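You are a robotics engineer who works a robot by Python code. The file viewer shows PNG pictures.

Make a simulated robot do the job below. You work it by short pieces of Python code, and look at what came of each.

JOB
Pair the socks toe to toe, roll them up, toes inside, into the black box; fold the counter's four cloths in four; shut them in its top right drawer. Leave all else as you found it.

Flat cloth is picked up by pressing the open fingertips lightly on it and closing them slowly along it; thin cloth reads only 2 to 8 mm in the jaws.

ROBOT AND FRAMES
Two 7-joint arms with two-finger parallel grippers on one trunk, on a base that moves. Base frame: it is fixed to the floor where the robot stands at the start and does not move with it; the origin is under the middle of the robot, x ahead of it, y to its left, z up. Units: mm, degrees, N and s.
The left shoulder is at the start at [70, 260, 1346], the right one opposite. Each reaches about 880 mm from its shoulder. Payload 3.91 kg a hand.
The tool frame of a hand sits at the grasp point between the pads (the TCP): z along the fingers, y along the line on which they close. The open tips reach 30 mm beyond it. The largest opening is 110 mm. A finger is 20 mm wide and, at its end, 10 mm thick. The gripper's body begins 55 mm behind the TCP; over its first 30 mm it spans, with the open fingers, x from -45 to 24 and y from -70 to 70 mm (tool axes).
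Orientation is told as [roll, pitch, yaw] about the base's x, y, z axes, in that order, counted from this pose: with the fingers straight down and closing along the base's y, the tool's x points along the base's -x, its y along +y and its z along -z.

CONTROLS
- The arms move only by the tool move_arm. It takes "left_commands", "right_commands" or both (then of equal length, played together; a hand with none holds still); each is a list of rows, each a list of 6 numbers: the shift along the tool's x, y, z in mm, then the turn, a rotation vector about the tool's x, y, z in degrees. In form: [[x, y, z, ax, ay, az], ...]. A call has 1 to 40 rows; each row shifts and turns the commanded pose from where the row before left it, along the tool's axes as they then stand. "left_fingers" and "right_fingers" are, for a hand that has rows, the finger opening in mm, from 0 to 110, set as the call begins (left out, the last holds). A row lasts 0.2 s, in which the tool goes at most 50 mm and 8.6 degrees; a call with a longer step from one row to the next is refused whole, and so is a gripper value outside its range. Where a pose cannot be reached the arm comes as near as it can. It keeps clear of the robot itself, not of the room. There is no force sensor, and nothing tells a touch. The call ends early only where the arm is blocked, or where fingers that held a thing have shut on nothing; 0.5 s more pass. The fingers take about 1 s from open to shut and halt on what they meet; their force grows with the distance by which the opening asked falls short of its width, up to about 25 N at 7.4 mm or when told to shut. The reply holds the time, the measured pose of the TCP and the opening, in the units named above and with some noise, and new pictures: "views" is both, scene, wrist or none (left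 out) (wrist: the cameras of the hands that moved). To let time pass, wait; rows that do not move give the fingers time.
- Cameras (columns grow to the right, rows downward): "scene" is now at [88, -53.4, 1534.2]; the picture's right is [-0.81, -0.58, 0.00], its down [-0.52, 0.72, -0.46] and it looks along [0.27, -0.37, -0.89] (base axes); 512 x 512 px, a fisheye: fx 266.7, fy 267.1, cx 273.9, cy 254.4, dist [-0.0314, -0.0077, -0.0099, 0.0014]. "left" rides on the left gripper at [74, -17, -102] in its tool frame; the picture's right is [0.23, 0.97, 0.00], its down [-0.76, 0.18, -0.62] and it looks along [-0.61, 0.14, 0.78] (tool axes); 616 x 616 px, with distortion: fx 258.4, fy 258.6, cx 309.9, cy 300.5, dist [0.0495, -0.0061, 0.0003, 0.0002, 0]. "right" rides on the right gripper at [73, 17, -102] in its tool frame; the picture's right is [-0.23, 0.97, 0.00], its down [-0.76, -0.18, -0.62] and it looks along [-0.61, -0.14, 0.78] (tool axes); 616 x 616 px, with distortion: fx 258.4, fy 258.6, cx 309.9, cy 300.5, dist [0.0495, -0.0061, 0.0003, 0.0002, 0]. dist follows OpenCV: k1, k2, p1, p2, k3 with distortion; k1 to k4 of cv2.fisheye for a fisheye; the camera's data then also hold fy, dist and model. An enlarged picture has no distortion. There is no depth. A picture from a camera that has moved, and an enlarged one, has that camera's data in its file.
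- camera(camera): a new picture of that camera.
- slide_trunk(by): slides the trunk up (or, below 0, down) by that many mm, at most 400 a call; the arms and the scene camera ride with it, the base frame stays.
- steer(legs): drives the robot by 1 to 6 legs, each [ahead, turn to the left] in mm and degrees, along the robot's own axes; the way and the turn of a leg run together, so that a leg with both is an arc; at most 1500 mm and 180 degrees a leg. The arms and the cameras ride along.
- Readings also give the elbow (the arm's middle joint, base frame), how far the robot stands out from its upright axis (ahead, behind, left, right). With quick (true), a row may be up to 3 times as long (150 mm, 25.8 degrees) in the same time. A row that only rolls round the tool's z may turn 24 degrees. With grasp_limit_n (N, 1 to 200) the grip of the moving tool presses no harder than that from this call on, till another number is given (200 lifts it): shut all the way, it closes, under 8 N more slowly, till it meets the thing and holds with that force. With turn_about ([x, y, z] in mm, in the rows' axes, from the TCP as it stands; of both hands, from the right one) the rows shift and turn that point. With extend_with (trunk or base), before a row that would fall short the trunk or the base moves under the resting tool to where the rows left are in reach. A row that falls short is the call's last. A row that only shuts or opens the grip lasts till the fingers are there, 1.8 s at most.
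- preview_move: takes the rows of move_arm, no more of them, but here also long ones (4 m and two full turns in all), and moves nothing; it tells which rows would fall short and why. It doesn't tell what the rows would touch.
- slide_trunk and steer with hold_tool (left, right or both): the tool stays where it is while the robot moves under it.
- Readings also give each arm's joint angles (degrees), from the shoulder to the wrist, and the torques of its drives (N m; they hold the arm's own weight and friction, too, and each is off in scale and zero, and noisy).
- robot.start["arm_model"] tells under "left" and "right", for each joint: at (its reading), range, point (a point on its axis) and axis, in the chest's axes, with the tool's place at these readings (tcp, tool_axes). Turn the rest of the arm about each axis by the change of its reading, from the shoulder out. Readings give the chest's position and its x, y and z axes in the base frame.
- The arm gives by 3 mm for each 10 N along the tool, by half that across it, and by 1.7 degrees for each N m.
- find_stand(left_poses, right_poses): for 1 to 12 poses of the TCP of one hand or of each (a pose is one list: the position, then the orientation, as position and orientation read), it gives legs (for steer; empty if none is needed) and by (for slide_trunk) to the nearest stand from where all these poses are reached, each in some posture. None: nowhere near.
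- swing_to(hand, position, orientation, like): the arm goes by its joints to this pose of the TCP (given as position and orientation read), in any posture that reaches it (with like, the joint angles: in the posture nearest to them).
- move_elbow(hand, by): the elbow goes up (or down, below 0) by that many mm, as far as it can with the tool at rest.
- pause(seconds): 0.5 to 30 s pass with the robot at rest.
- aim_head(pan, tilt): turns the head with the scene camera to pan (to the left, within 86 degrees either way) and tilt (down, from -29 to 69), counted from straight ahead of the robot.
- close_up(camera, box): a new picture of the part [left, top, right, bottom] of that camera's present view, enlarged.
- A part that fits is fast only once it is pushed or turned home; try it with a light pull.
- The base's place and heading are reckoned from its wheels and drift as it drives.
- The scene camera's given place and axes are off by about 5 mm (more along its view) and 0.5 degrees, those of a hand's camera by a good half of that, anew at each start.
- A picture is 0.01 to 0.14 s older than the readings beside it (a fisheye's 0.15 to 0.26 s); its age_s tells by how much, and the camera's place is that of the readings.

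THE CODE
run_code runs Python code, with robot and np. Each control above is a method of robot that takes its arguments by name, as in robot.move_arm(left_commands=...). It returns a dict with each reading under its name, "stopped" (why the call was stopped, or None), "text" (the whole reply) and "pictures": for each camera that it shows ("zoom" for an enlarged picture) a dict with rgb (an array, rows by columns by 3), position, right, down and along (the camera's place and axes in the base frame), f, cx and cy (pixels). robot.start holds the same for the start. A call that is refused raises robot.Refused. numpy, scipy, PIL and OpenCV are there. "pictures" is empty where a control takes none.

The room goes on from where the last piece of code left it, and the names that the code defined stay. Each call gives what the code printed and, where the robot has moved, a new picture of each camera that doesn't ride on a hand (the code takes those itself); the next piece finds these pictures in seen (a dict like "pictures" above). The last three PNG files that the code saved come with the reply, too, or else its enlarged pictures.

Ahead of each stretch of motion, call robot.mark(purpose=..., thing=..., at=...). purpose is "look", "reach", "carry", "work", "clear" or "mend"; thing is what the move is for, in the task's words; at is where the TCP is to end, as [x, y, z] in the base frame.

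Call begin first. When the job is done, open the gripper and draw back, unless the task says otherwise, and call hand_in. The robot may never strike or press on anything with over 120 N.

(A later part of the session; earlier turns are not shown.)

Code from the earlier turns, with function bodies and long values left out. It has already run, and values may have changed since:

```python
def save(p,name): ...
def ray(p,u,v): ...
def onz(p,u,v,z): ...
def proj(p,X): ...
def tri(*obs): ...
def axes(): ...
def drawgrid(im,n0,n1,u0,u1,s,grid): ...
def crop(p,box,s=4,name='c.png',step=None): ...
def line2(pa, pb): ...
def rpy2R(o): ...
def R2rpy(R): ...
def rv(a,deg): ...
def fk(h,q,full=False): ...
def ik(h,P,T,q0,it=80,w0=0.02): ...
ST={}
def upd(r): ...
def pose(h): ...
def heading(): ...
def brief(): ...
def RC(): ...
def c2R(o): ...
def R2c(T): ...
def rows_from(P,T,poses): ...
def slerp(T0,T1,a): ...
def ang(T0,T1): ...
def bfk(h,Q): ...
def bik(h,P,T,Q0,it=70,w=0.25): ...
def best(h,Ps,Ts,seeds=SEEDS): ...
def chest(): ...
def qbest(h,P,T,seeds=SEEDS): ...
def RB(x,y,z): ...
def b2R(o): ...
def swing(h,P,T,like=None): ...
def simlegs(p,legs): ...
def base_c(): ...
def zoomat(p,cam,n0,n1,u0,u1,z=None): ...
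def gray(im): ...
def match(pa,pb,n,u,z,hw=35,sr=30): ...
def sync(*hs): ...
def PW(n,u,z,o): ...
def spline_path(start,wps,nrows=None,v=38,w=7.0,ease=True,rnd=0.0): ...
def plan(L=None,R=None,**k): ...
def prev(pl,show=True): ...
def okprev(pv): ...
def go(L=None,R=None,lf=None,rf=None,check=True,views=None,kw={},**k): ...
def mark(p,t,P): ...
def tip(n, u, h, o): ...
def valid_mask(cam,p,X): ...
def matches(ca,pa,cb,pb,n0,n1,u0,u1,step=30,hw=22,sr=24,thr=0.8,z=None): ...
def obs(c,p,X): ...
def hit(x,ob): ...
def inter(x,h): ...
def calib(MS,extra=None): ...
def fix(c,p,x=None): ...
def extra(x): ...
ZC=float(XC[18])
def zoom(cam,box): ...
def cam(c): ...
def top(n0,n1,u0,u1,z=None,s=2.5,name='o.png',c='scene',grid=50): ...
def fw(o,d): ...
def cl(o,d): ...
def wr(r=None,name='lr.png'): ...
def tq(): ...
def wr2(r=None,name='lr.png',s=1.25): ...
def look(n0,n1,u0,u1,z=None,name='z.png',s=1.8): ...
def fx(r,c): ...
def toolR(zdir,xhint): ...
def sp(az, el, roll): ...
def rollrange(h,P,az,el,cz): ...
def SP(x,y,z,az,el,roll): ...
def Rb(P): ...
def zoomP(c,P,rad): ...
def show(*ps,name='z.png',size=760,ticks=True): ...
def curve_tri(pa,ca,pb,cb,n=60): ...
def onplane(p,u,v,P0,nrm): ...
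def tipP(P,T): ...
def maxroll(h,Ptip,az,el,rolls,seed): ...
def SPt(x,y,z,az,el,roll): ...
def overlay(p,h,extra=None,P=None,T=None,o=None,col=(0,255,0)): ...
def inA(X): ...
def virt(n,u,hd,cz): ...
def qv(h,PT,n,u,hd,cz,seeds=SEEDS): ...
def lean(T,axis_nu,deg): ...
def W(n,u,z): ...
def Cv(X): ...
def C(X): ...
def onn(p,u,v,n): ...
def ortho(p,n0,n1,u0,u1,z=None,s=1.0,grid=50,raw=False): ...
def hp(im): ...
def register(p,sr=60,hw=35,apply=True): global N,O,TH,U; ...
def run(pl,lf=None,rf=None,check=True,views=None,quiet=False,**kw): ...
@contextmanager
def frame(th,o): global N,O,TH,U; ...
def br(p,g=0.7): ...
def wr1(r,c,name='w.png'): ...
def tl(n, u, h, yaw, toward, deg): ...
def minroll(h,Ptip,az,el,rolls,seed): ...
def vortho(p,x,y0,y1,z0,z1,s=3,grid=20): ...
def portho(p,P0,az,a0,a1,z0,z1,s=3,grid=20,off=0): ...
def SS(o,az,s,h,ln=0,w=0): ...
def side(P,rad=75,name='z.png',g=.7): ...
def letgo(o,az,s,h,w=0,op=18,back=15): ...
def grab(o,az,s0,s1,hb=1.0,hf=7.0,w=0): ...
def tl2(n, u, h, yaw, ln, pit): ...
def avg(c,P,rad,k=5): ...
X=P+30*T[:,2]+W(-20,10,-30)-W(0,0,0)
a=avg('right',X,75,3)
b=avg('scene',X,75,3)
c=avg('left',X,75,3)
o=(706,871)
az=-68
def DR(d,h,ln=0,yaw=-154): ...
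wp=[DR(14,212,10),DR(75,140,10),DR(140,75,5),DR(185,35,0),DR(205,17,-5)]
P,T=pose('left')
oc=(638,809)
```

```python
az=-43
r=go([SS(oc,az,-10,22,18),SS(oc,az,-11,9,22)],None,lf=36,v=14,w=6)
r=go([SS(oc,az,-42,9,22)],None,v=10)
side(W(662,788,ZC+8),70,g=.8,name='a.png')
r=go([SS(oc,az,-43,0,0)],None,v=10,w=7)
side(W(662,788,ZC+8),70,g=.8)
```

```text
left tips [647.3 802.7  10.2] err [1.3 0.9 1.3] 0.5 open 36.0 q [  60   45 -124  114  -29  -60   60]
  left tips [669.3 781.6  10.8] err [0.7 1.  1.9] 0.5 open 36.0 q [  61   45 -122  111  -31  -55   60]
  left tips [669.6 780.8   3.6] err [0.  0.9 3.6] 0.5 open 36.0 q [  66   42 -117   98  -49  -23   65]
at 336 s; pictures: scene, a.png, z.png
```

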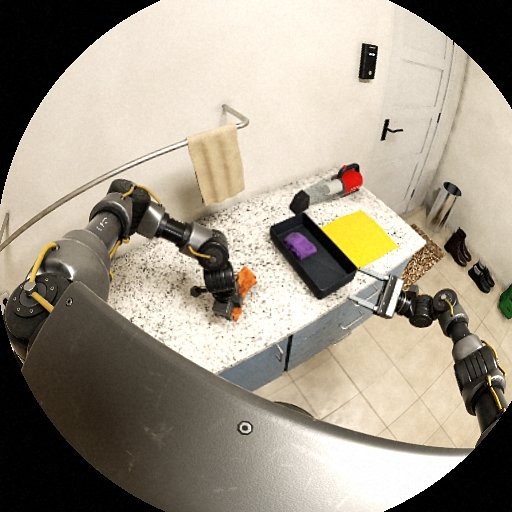

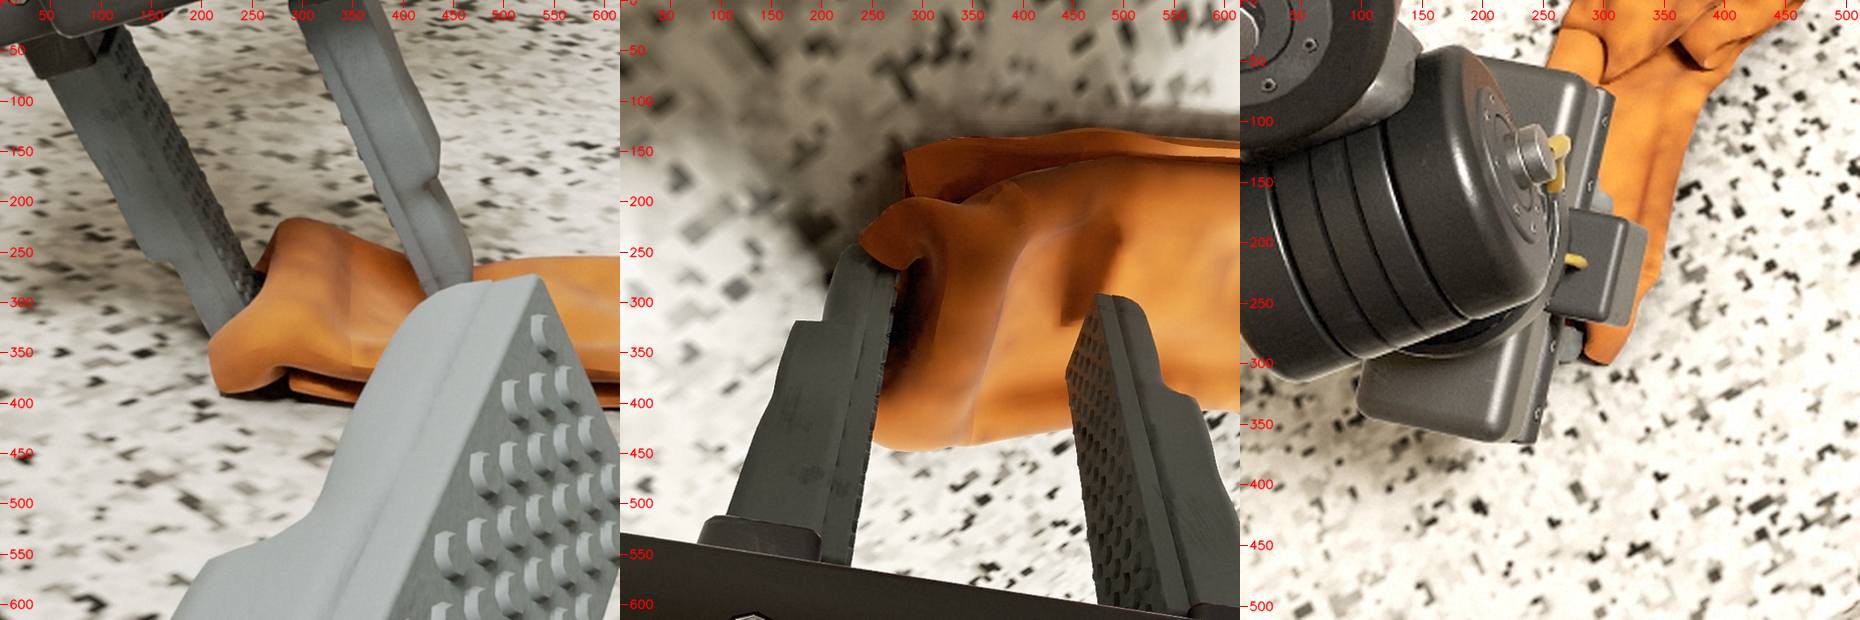

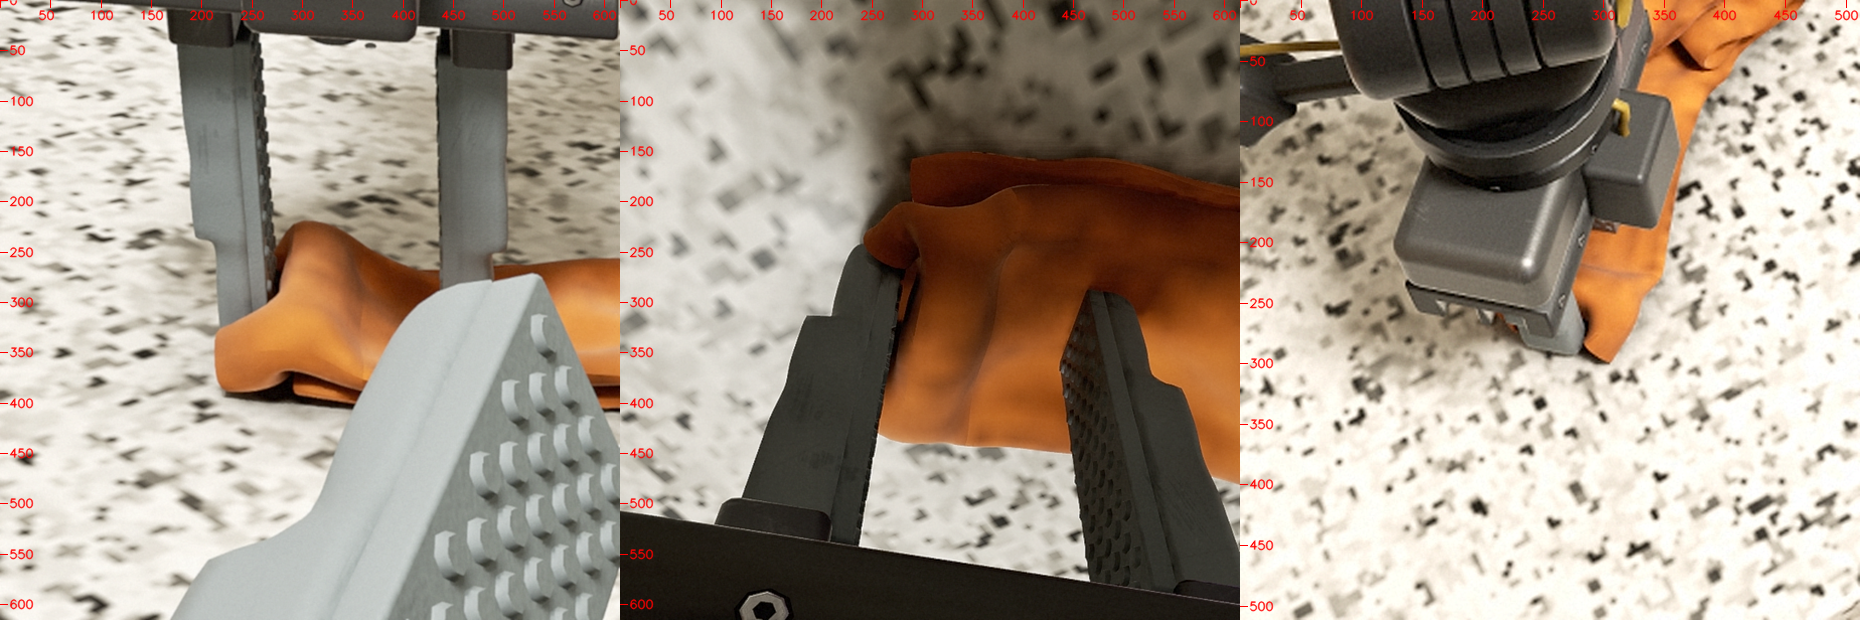

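```python
r=go([SS(oc,az,-41,5.5,0),SS(oc,az,-33,5.5,0)],None,lf=0,nrows=5,ease=False,kw=dict(grasp_limit_n=20))
r=go([SS(oc,az,-40,17,0),SS(oc,az,-52,7,0)],None,v=8)
side(W(672,780,ZC+8),70,g=.8,name='a.png')
r=go([SS(oc,az,-44,6,0)],None,lf=44,nrows=4)
side(W(672,780,ZC+8),70,g=.8)
```

```text
left tips [662.4 788.    7.2] err [0.2 1.4 1.7] 0.4 open 4.8 q [  66   43 -117  101  -50  -25   66]
  left tips [676.  775.3   9.6] err [-0.   1.5  2.6] 0.5 open 4.8 q [  67   42 -117   98  -50  -22   65]
  left tips [670.4 780.3   7.3] err [0.2 1.1 1.3] 0.5 open 44.0 q [  67   42 -117   99  -50  -23   66]
at 341 s; pictures: scene, a.png, z.png
```

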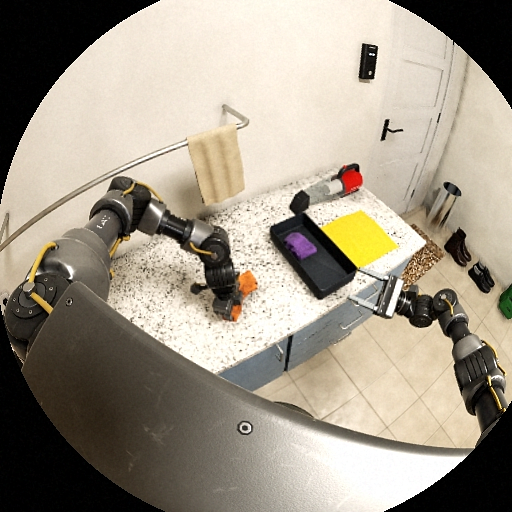

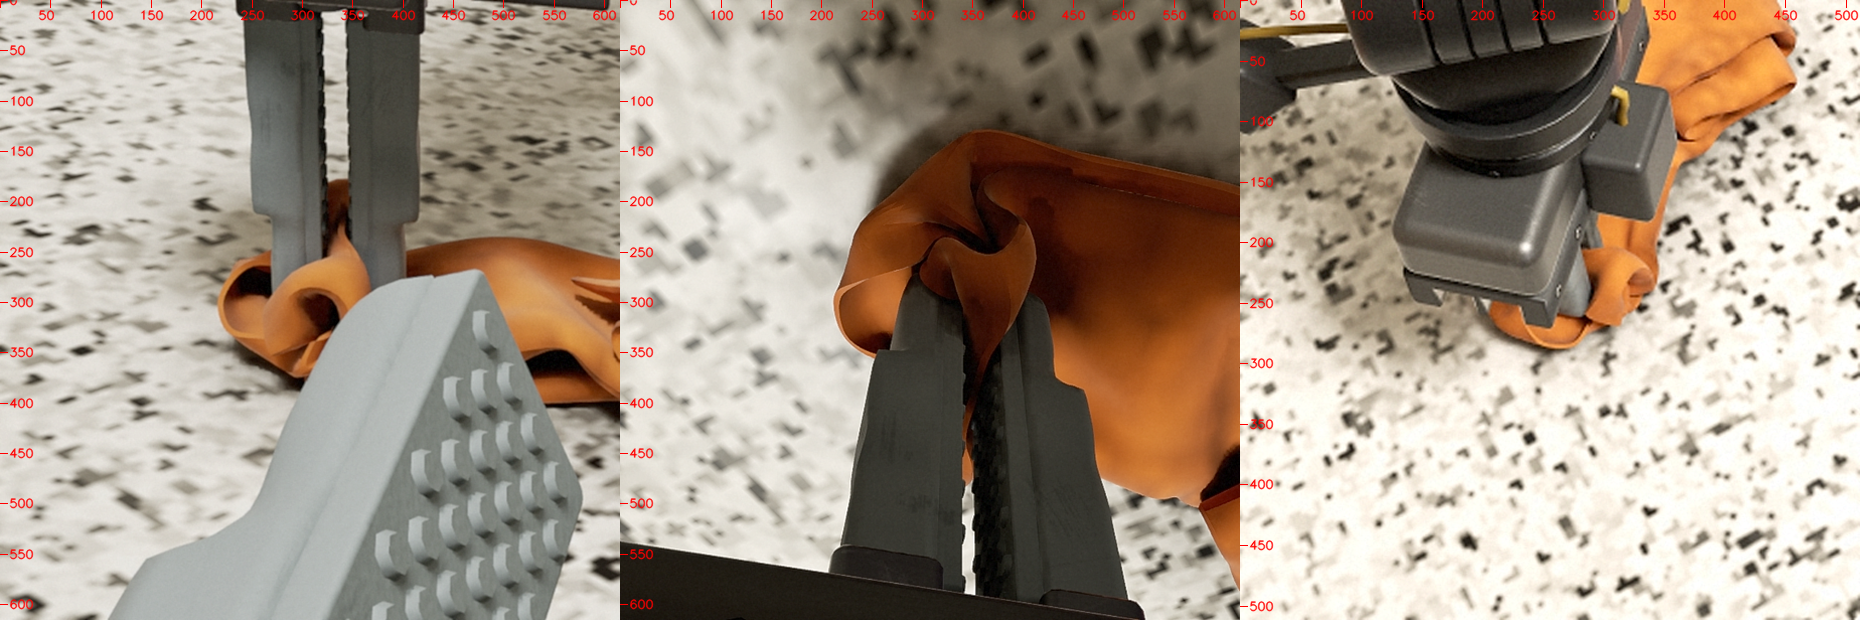

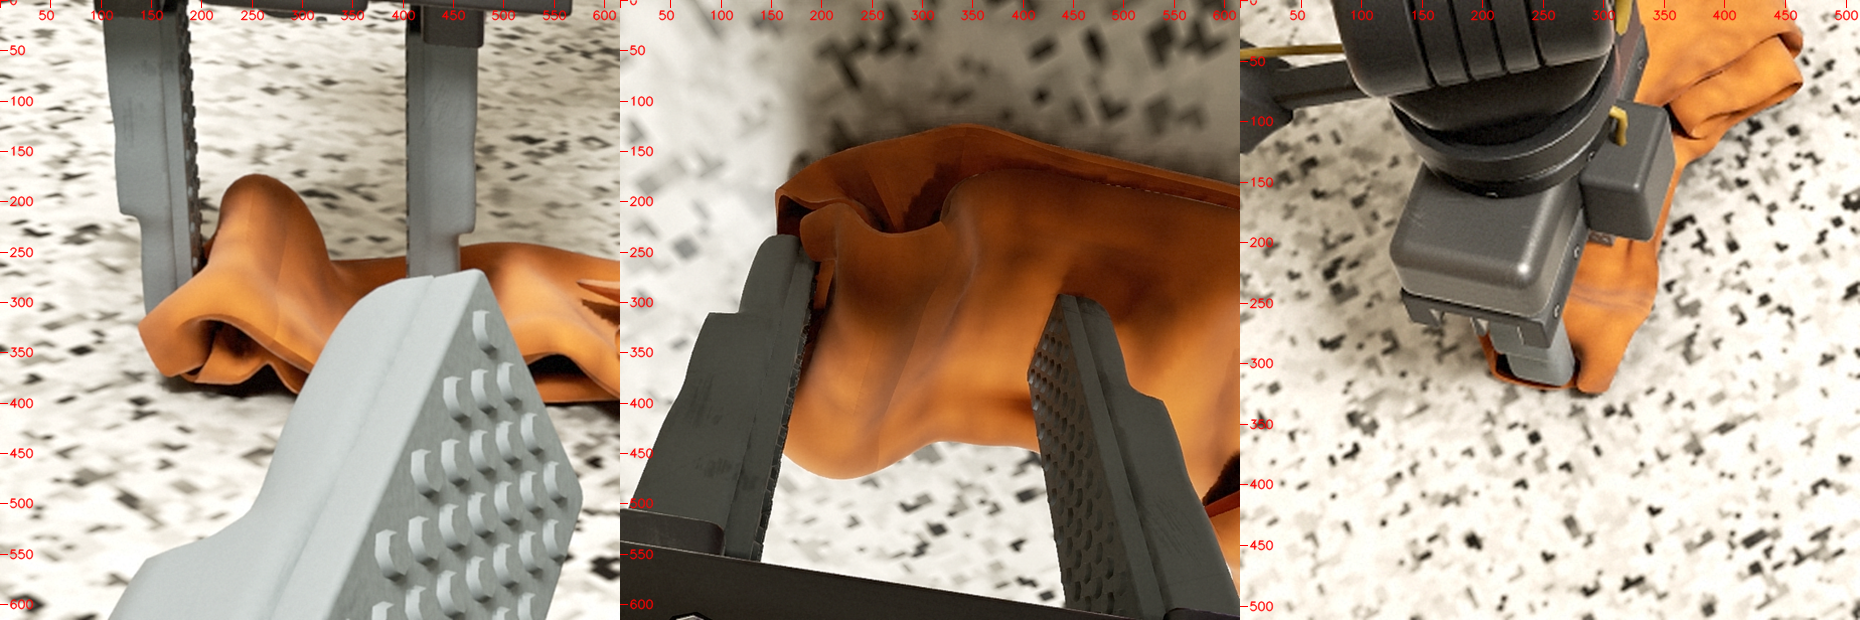

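```python
r=go([SS(oc,az,-44,1,0)],None,nrows=1)
r=go([SS(oc,az,-52,1,0),SS(oc,az,-61,1.5,0)],None,lf=0,nrows=5,ease=False,kw=dict(grasp_limit_n=20))
wp=[tl(700,760,80,-138,-50,5),tl(750,715,190,-150,-65,8),tl(765,700,262,-160,-70,10)]
mark('work','orange sock pair',wp[-1])
if 3.9<ST['left_opening']<14:
    r=go(wp,None,v=32)
P,T=pose('left'); side(P+30*T[:,2]-[0,0,130],160,g=.8); print(C(ST['left_elbow']))
```

```text
left tips [670.6 780.1   4.1] err [0.4 0.9 3.1] 0.4 open 44.0 q [  66   42 -117   98  -49  -23   65]
  left tips [682.4 769.1   3.9] err [-0.2  1.5  2.4] 0.4 open 6.0 q [  67   41 -117   95  -49  -21   63]
  left tips [764.8 700.7 263.4] err [-0.2  0.5  1.4] 0.5 open 5.6 q [ 100   52 -110  110  -69   -6   43]
[ 815.   963.4 1454. ]
at 348 s; pictures: scene, z.png
```

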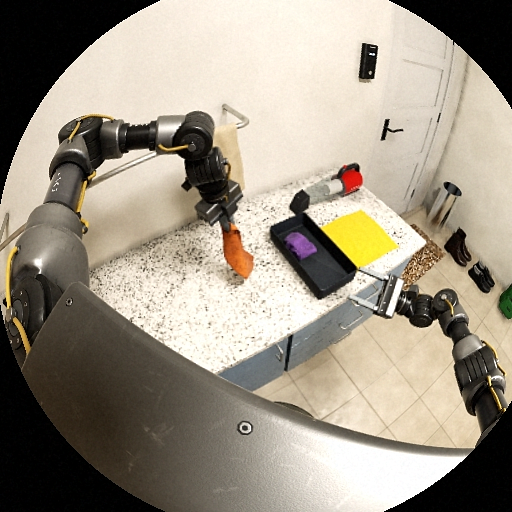

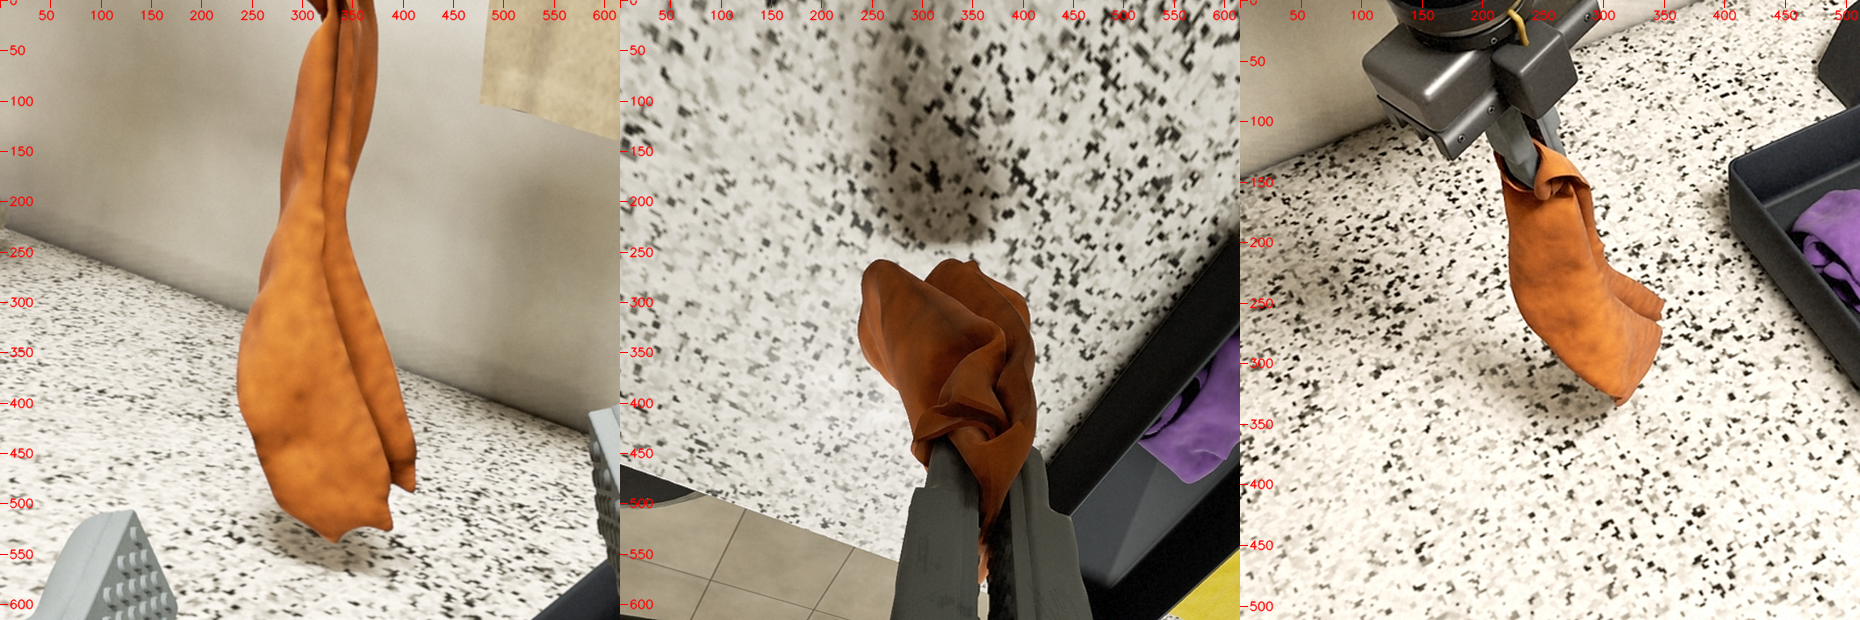

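```python
X=W(750,700,ZC+60)
a=zoomP('right',X,90); b=zoomP('scene',X,90); c=zoomP('left',X,90)
show(br(a,.8),br(b,.8),br(c,.6),size=660)
```

```text
at 348 s; pictures: z.png
```

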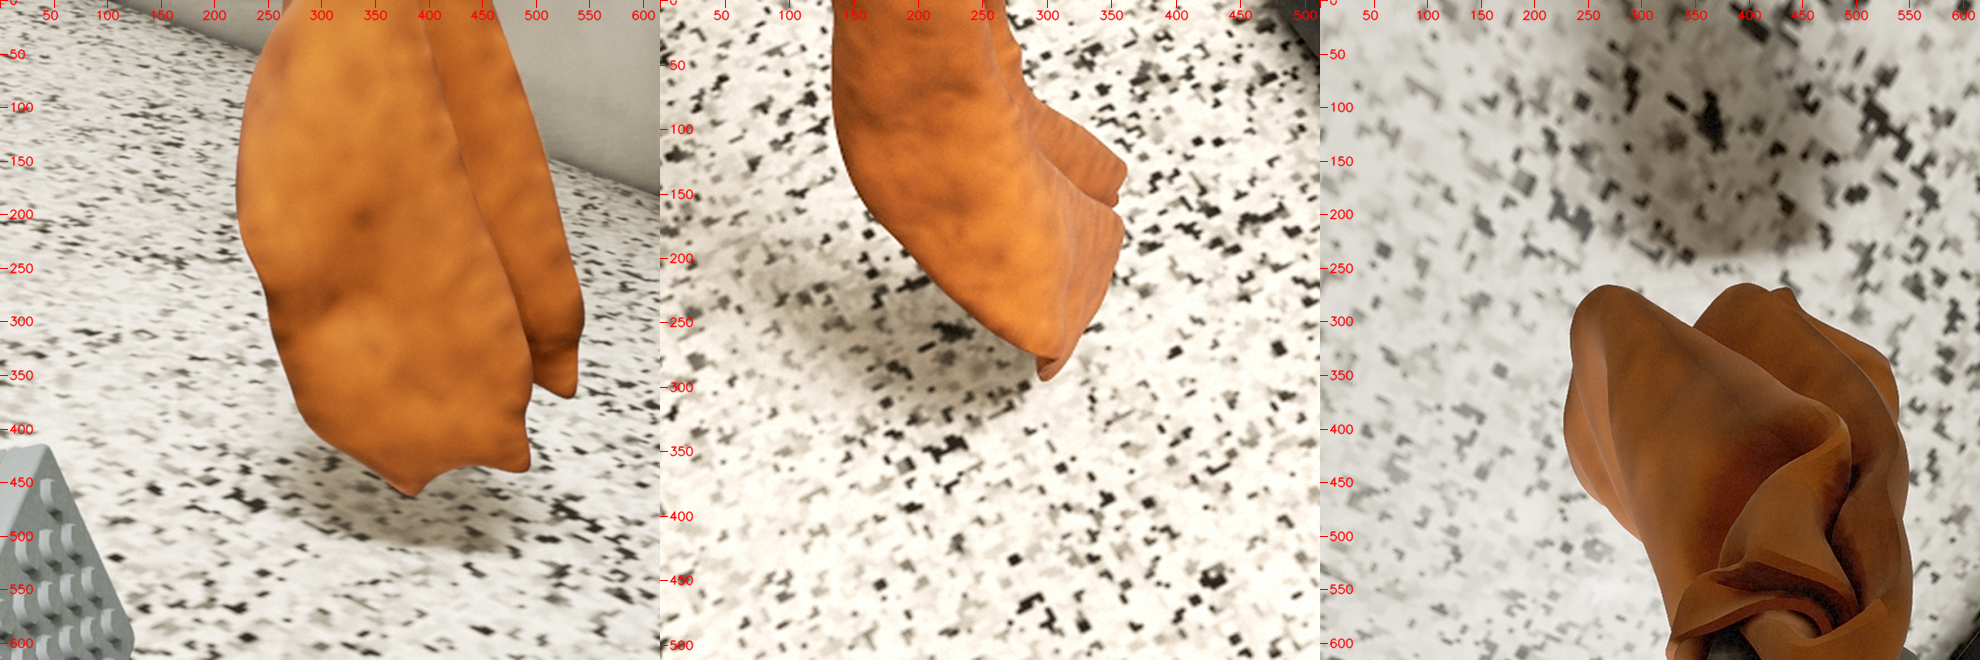

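```python
for nm,pa,pb in [('f1',(383,462),(298,293)),('f1b',(383,462),(335,240)),('f2',(490,438),(360,178)),('b2',(535,368),(362,135)),('heel',(222,180),(150,150)),('toe out',(280,388),(295,275))]:
    X=tri((a,*pa),(b,*pb)); print(nm,C(X[0])-[0,0,ZC],X[1])
```

```text
f1 [759.7 681.4  12.3] [6.1, 6.1]
f1b [754.2 664.9  27.7] [7.1, 7.1]
f2 [772.3 641.3  39.1] [6.9, 6.9]
b2 [779.4 634.9  61.2] [6.4, 6.4]
heel [780.2 737.9  93.7] [23.1, 23.1]
toe out [737.4 692.8  44.8] [6.1, 6.1]
at 348 s; pictures: none, as the robot has not moved
```

```python
wp=[tl(760,705,262,-185,-70,10),tl(750,712,240,-198,-60,10),tl(715,732,195,-190,-50,10),tl(690,762,160,-170,-50,12)]
r=go(wp,None,v=18,w=6)
side(W(730,720,ZC+60),130,g=.8)
```

```text
left tips [690.3 763.5 161.3] err [0.3 1.4 1.3] 0.5 open 5.6 q [  86   50 -117  125  -63  -30   46]
at 352 s; pictures: scene, z.png
```

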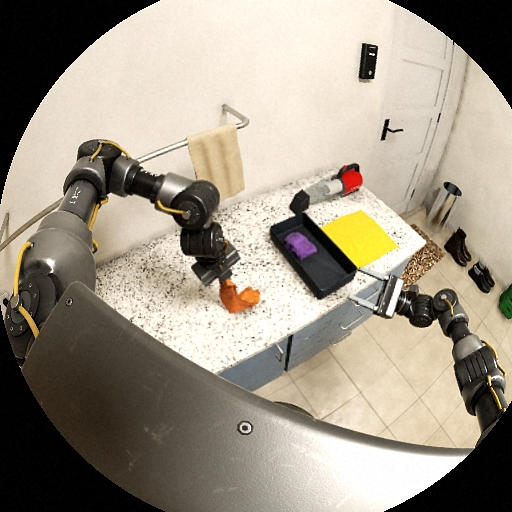

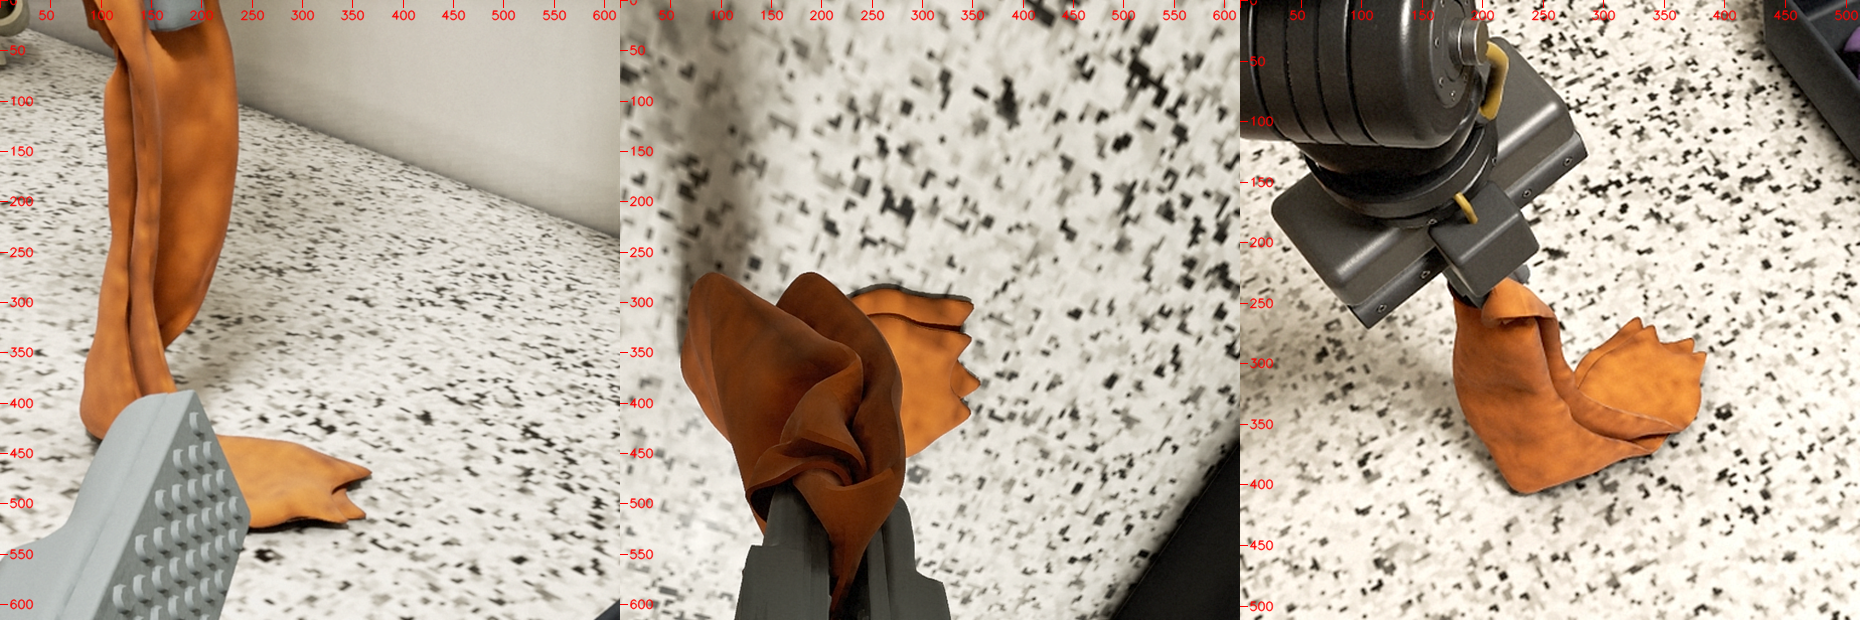

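```python
wp=[tl(670,812,105,-156,-60,15),tl(648,868,48,-148,-58,22),tl(632,905,14,-146,-56,25),tl(627,914,9,-146,-56,22)]
r=go(wp,None,v=22,w=6)
r=go([tl(621,923,8,-146,-56,18)],None,lf=30,nrows=3)
r=go([tl(622,922,45,-148,-56,10),tl(690,830,62,-165,-70,0),tl(740,745,55,-178,-85,-4)],None,lf=40,v=34)
z=top(560,860,600,980,z=ZC+5,s=2.4)
side(W(740,700,ZC+5),90,g=.8)
```

```text
left tips [628.1 915.9  10.2] err [1.1 1.9 1.3] 0.2 open 5.6 q [  37   63 -122  121   25  -55   -6]
  left tips [621.8 924.9  10.1] err [0.8 1.9 2.1] 0.2 open 30.4 q [  40   64 -122  122   12  -56    3]
  left tips [739.5 746.2  56.3] err [-0.4  0.9  1.2] 0.5 open 40.4 q [  77   40 -119   89  -57   -8   17]
at 359 s; pictures: scene, o.png, z.png
```

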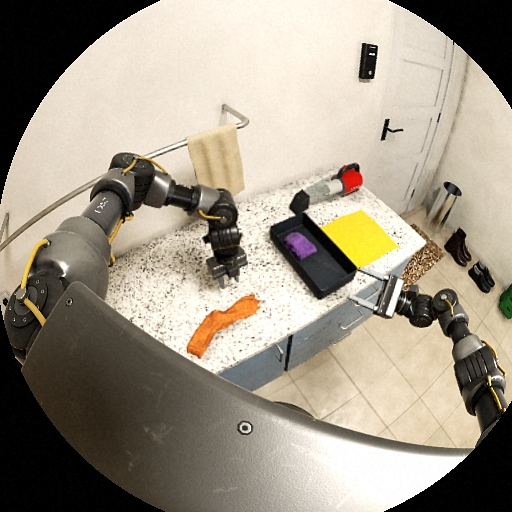

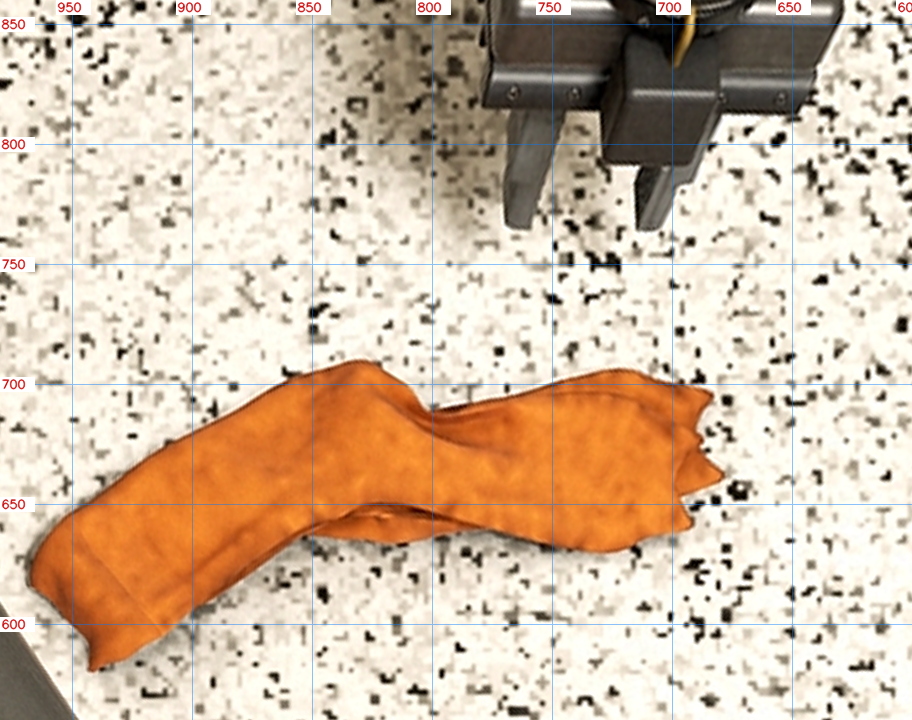

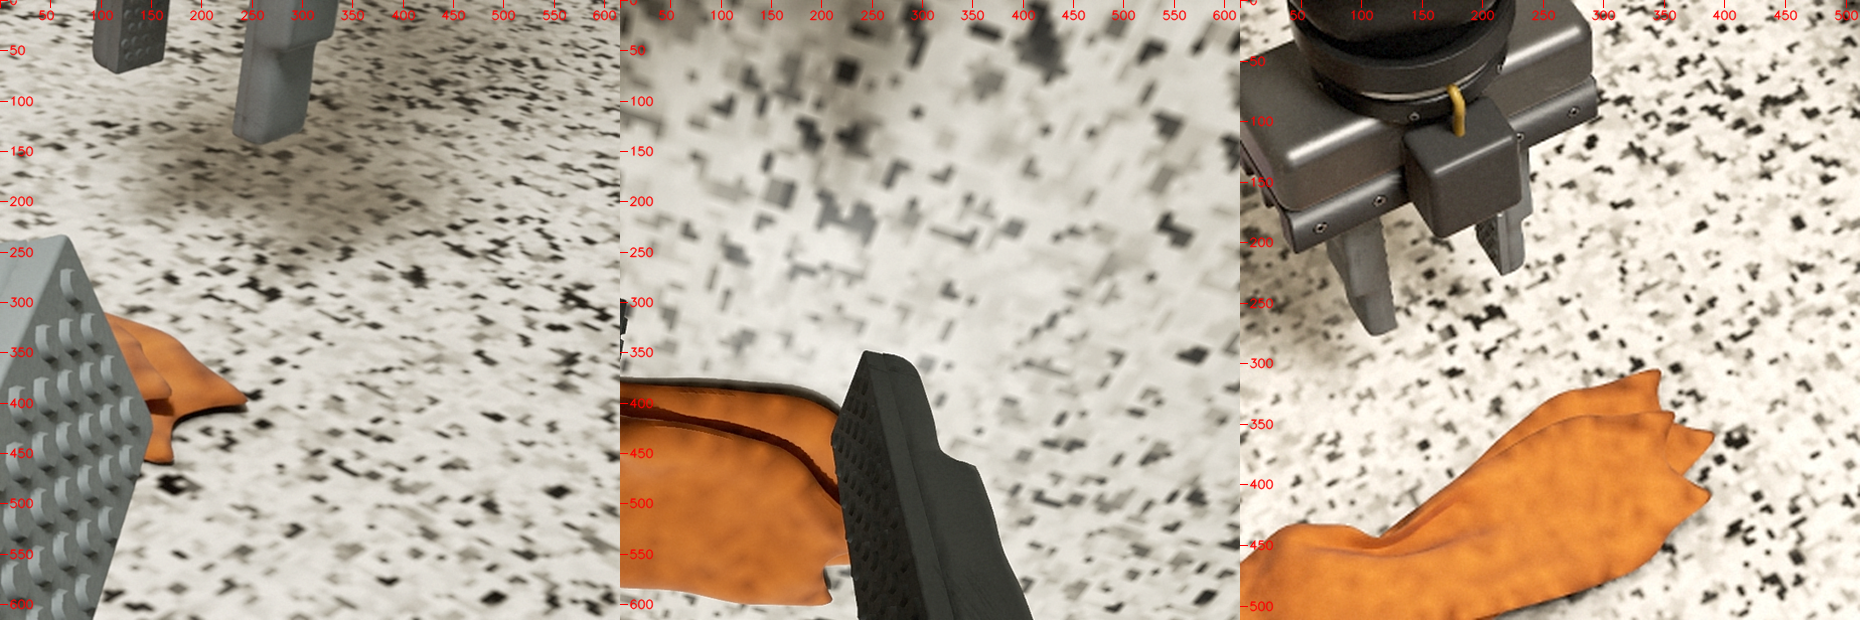

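```python
o=(667,688); az=-90
mark('work','orange sock pair',SS(o,az,62,17,52))
r=grab(o,az,-13,35,hb=0,hf=2.5)
if ST['left_opening']>4:
    r=go([SS(o,az,33,22,10),SS(o,az,47,35,28),SS(o,az,60,26,46),SS(o,az,62,16,52)],None,v=14,w=7)
side(W(667,745,ZC+15),70,g=.8,name='a.png')
```

```text
left tips [667.1 700.9   2.5] err [0.1 1.6 1.2] 0.6 open 48.4 q [  70   29 -118   84  -53  -13   21]
  left tips [667.2 718.6   3.4] err [0.2 1.5 1.9] 0.1 open 4.4 q [  69   33 -118   89  -51  -16   21]
  left tips [667.3 752.4  17.1] err [0.3 2.4 1.1] 0.2 open 4.4 q [  39   56 -118   98   36  -14  -32]
at 365 s; pictures: scene, a.png
```

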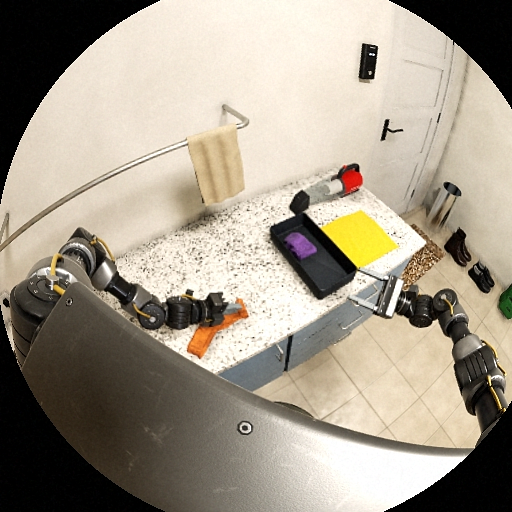

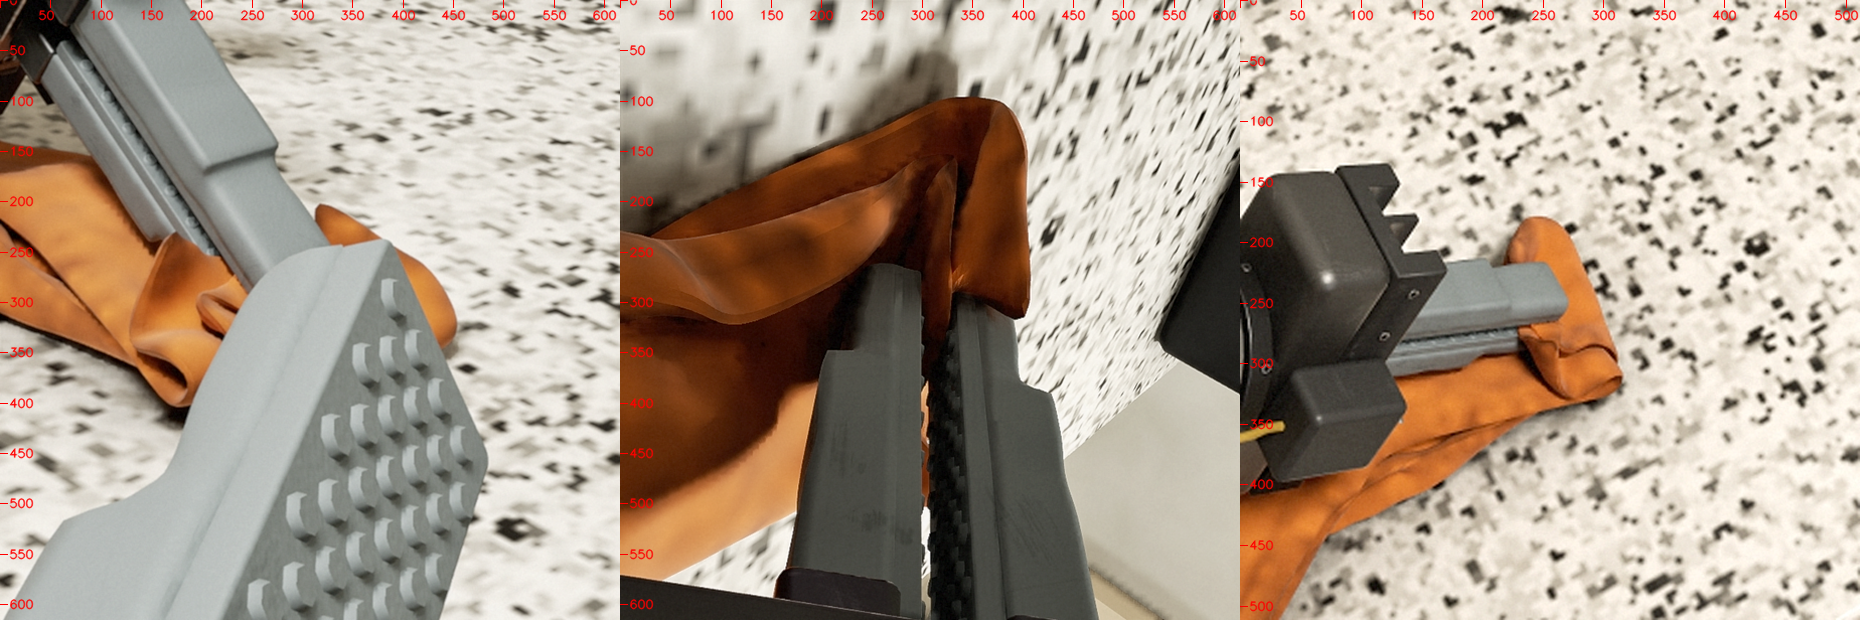

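```python
r=go([SS(o,az,74,16,52)],None,nrows=2)
r=letgo(o,az,74,16,back=12)
z=top(560,800,660,980,z=ZC+10,s=2.8)
side(W(667,750,ZC+15),70,g=.8)
```

```text
left tips [667.4 763.9  17.1] err [0.3 1.8 1.1] 0.2 open 4.4 q [  38   58 -118   98   37  -13  -32]
  left tips [667.3 766.3  21.8] err [0.2 1.3 0.8] 0.2 open 18.4 q [  38   58 -118  100   37  -13  -33]
  left tips [667.3 751.4  64.6] err [0.3 1.3 0.6] 0.3 open 18.4 q [  77   40 -120  105  -54  -19   28]
at 369 s; pictures: scene, o.png, z.png
```

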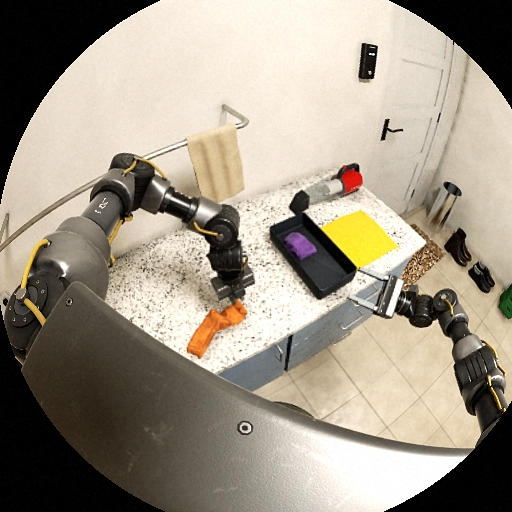

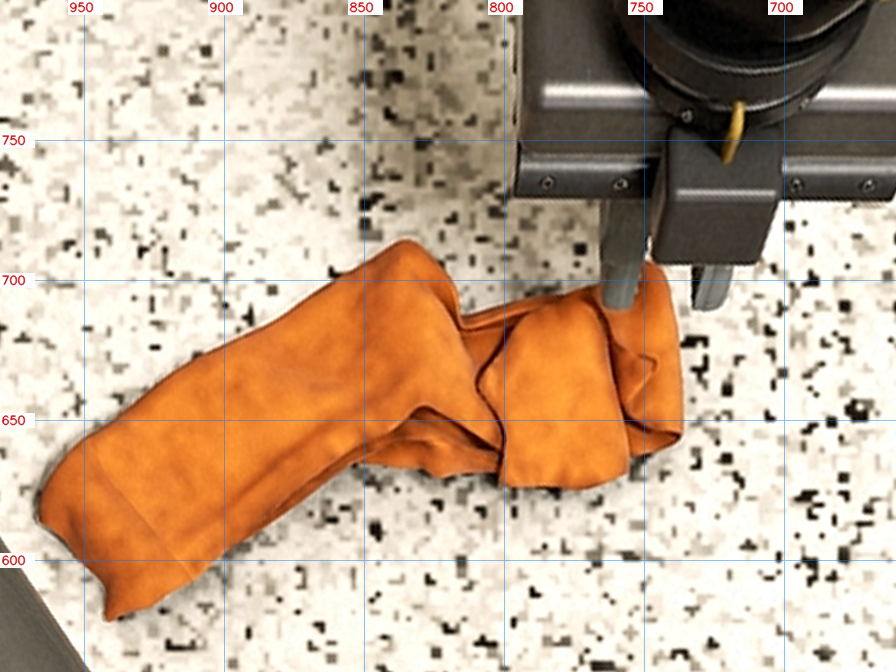

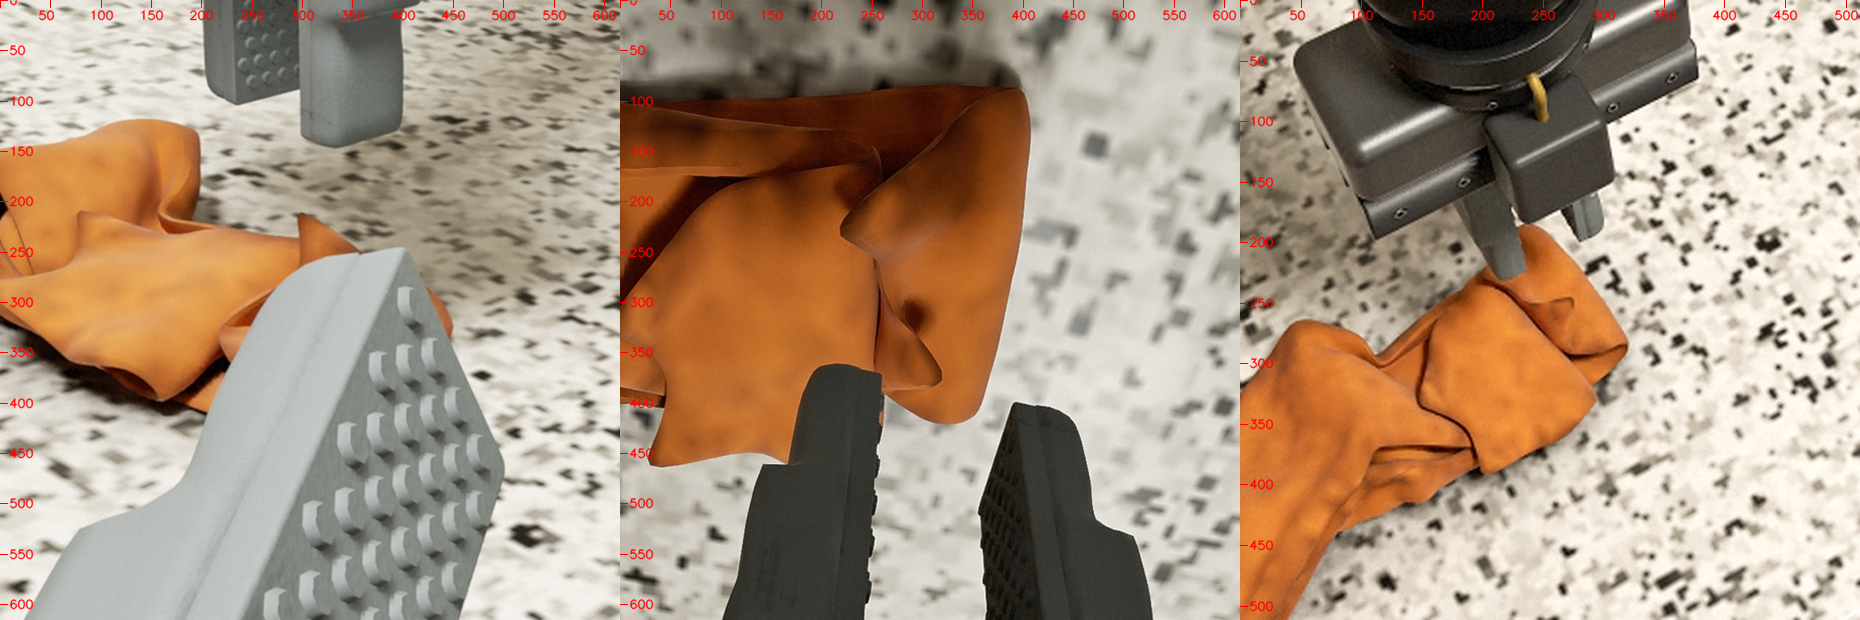

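```python
o=(667,737); az=-90
mark('work','orange sock pair',SS(o,az,74,21,52))
r=grab(o,az,-10,35,hb=-0.5,hf=5.0)
side(W(667,770,ZC+15),70,g=.8,name='a.png')
if ST['left_opening']>6:
    r=go([SS(o,az,34,28,10),SS(o,az,52,44,28),SS(o,az,72,33,46),SS(o,az,77,22,52)],None,v=14,w=7)
side(W(667,805,ZC+15),70,g=.8)
```

```text
left tips [667.5 751.    3.2] err [0.4 1.4 1. ] 0.5 open 45.2 q [  70   33 -121   91  -54  -15   23]
  left tips [667.  767.8   5.6] err [-0.   1.5  1.6] 0.5 open 5.6 q [  70   37 -123   96  -50  -18   23]
at 372 s; pictures: scene, a.png, z.png
```

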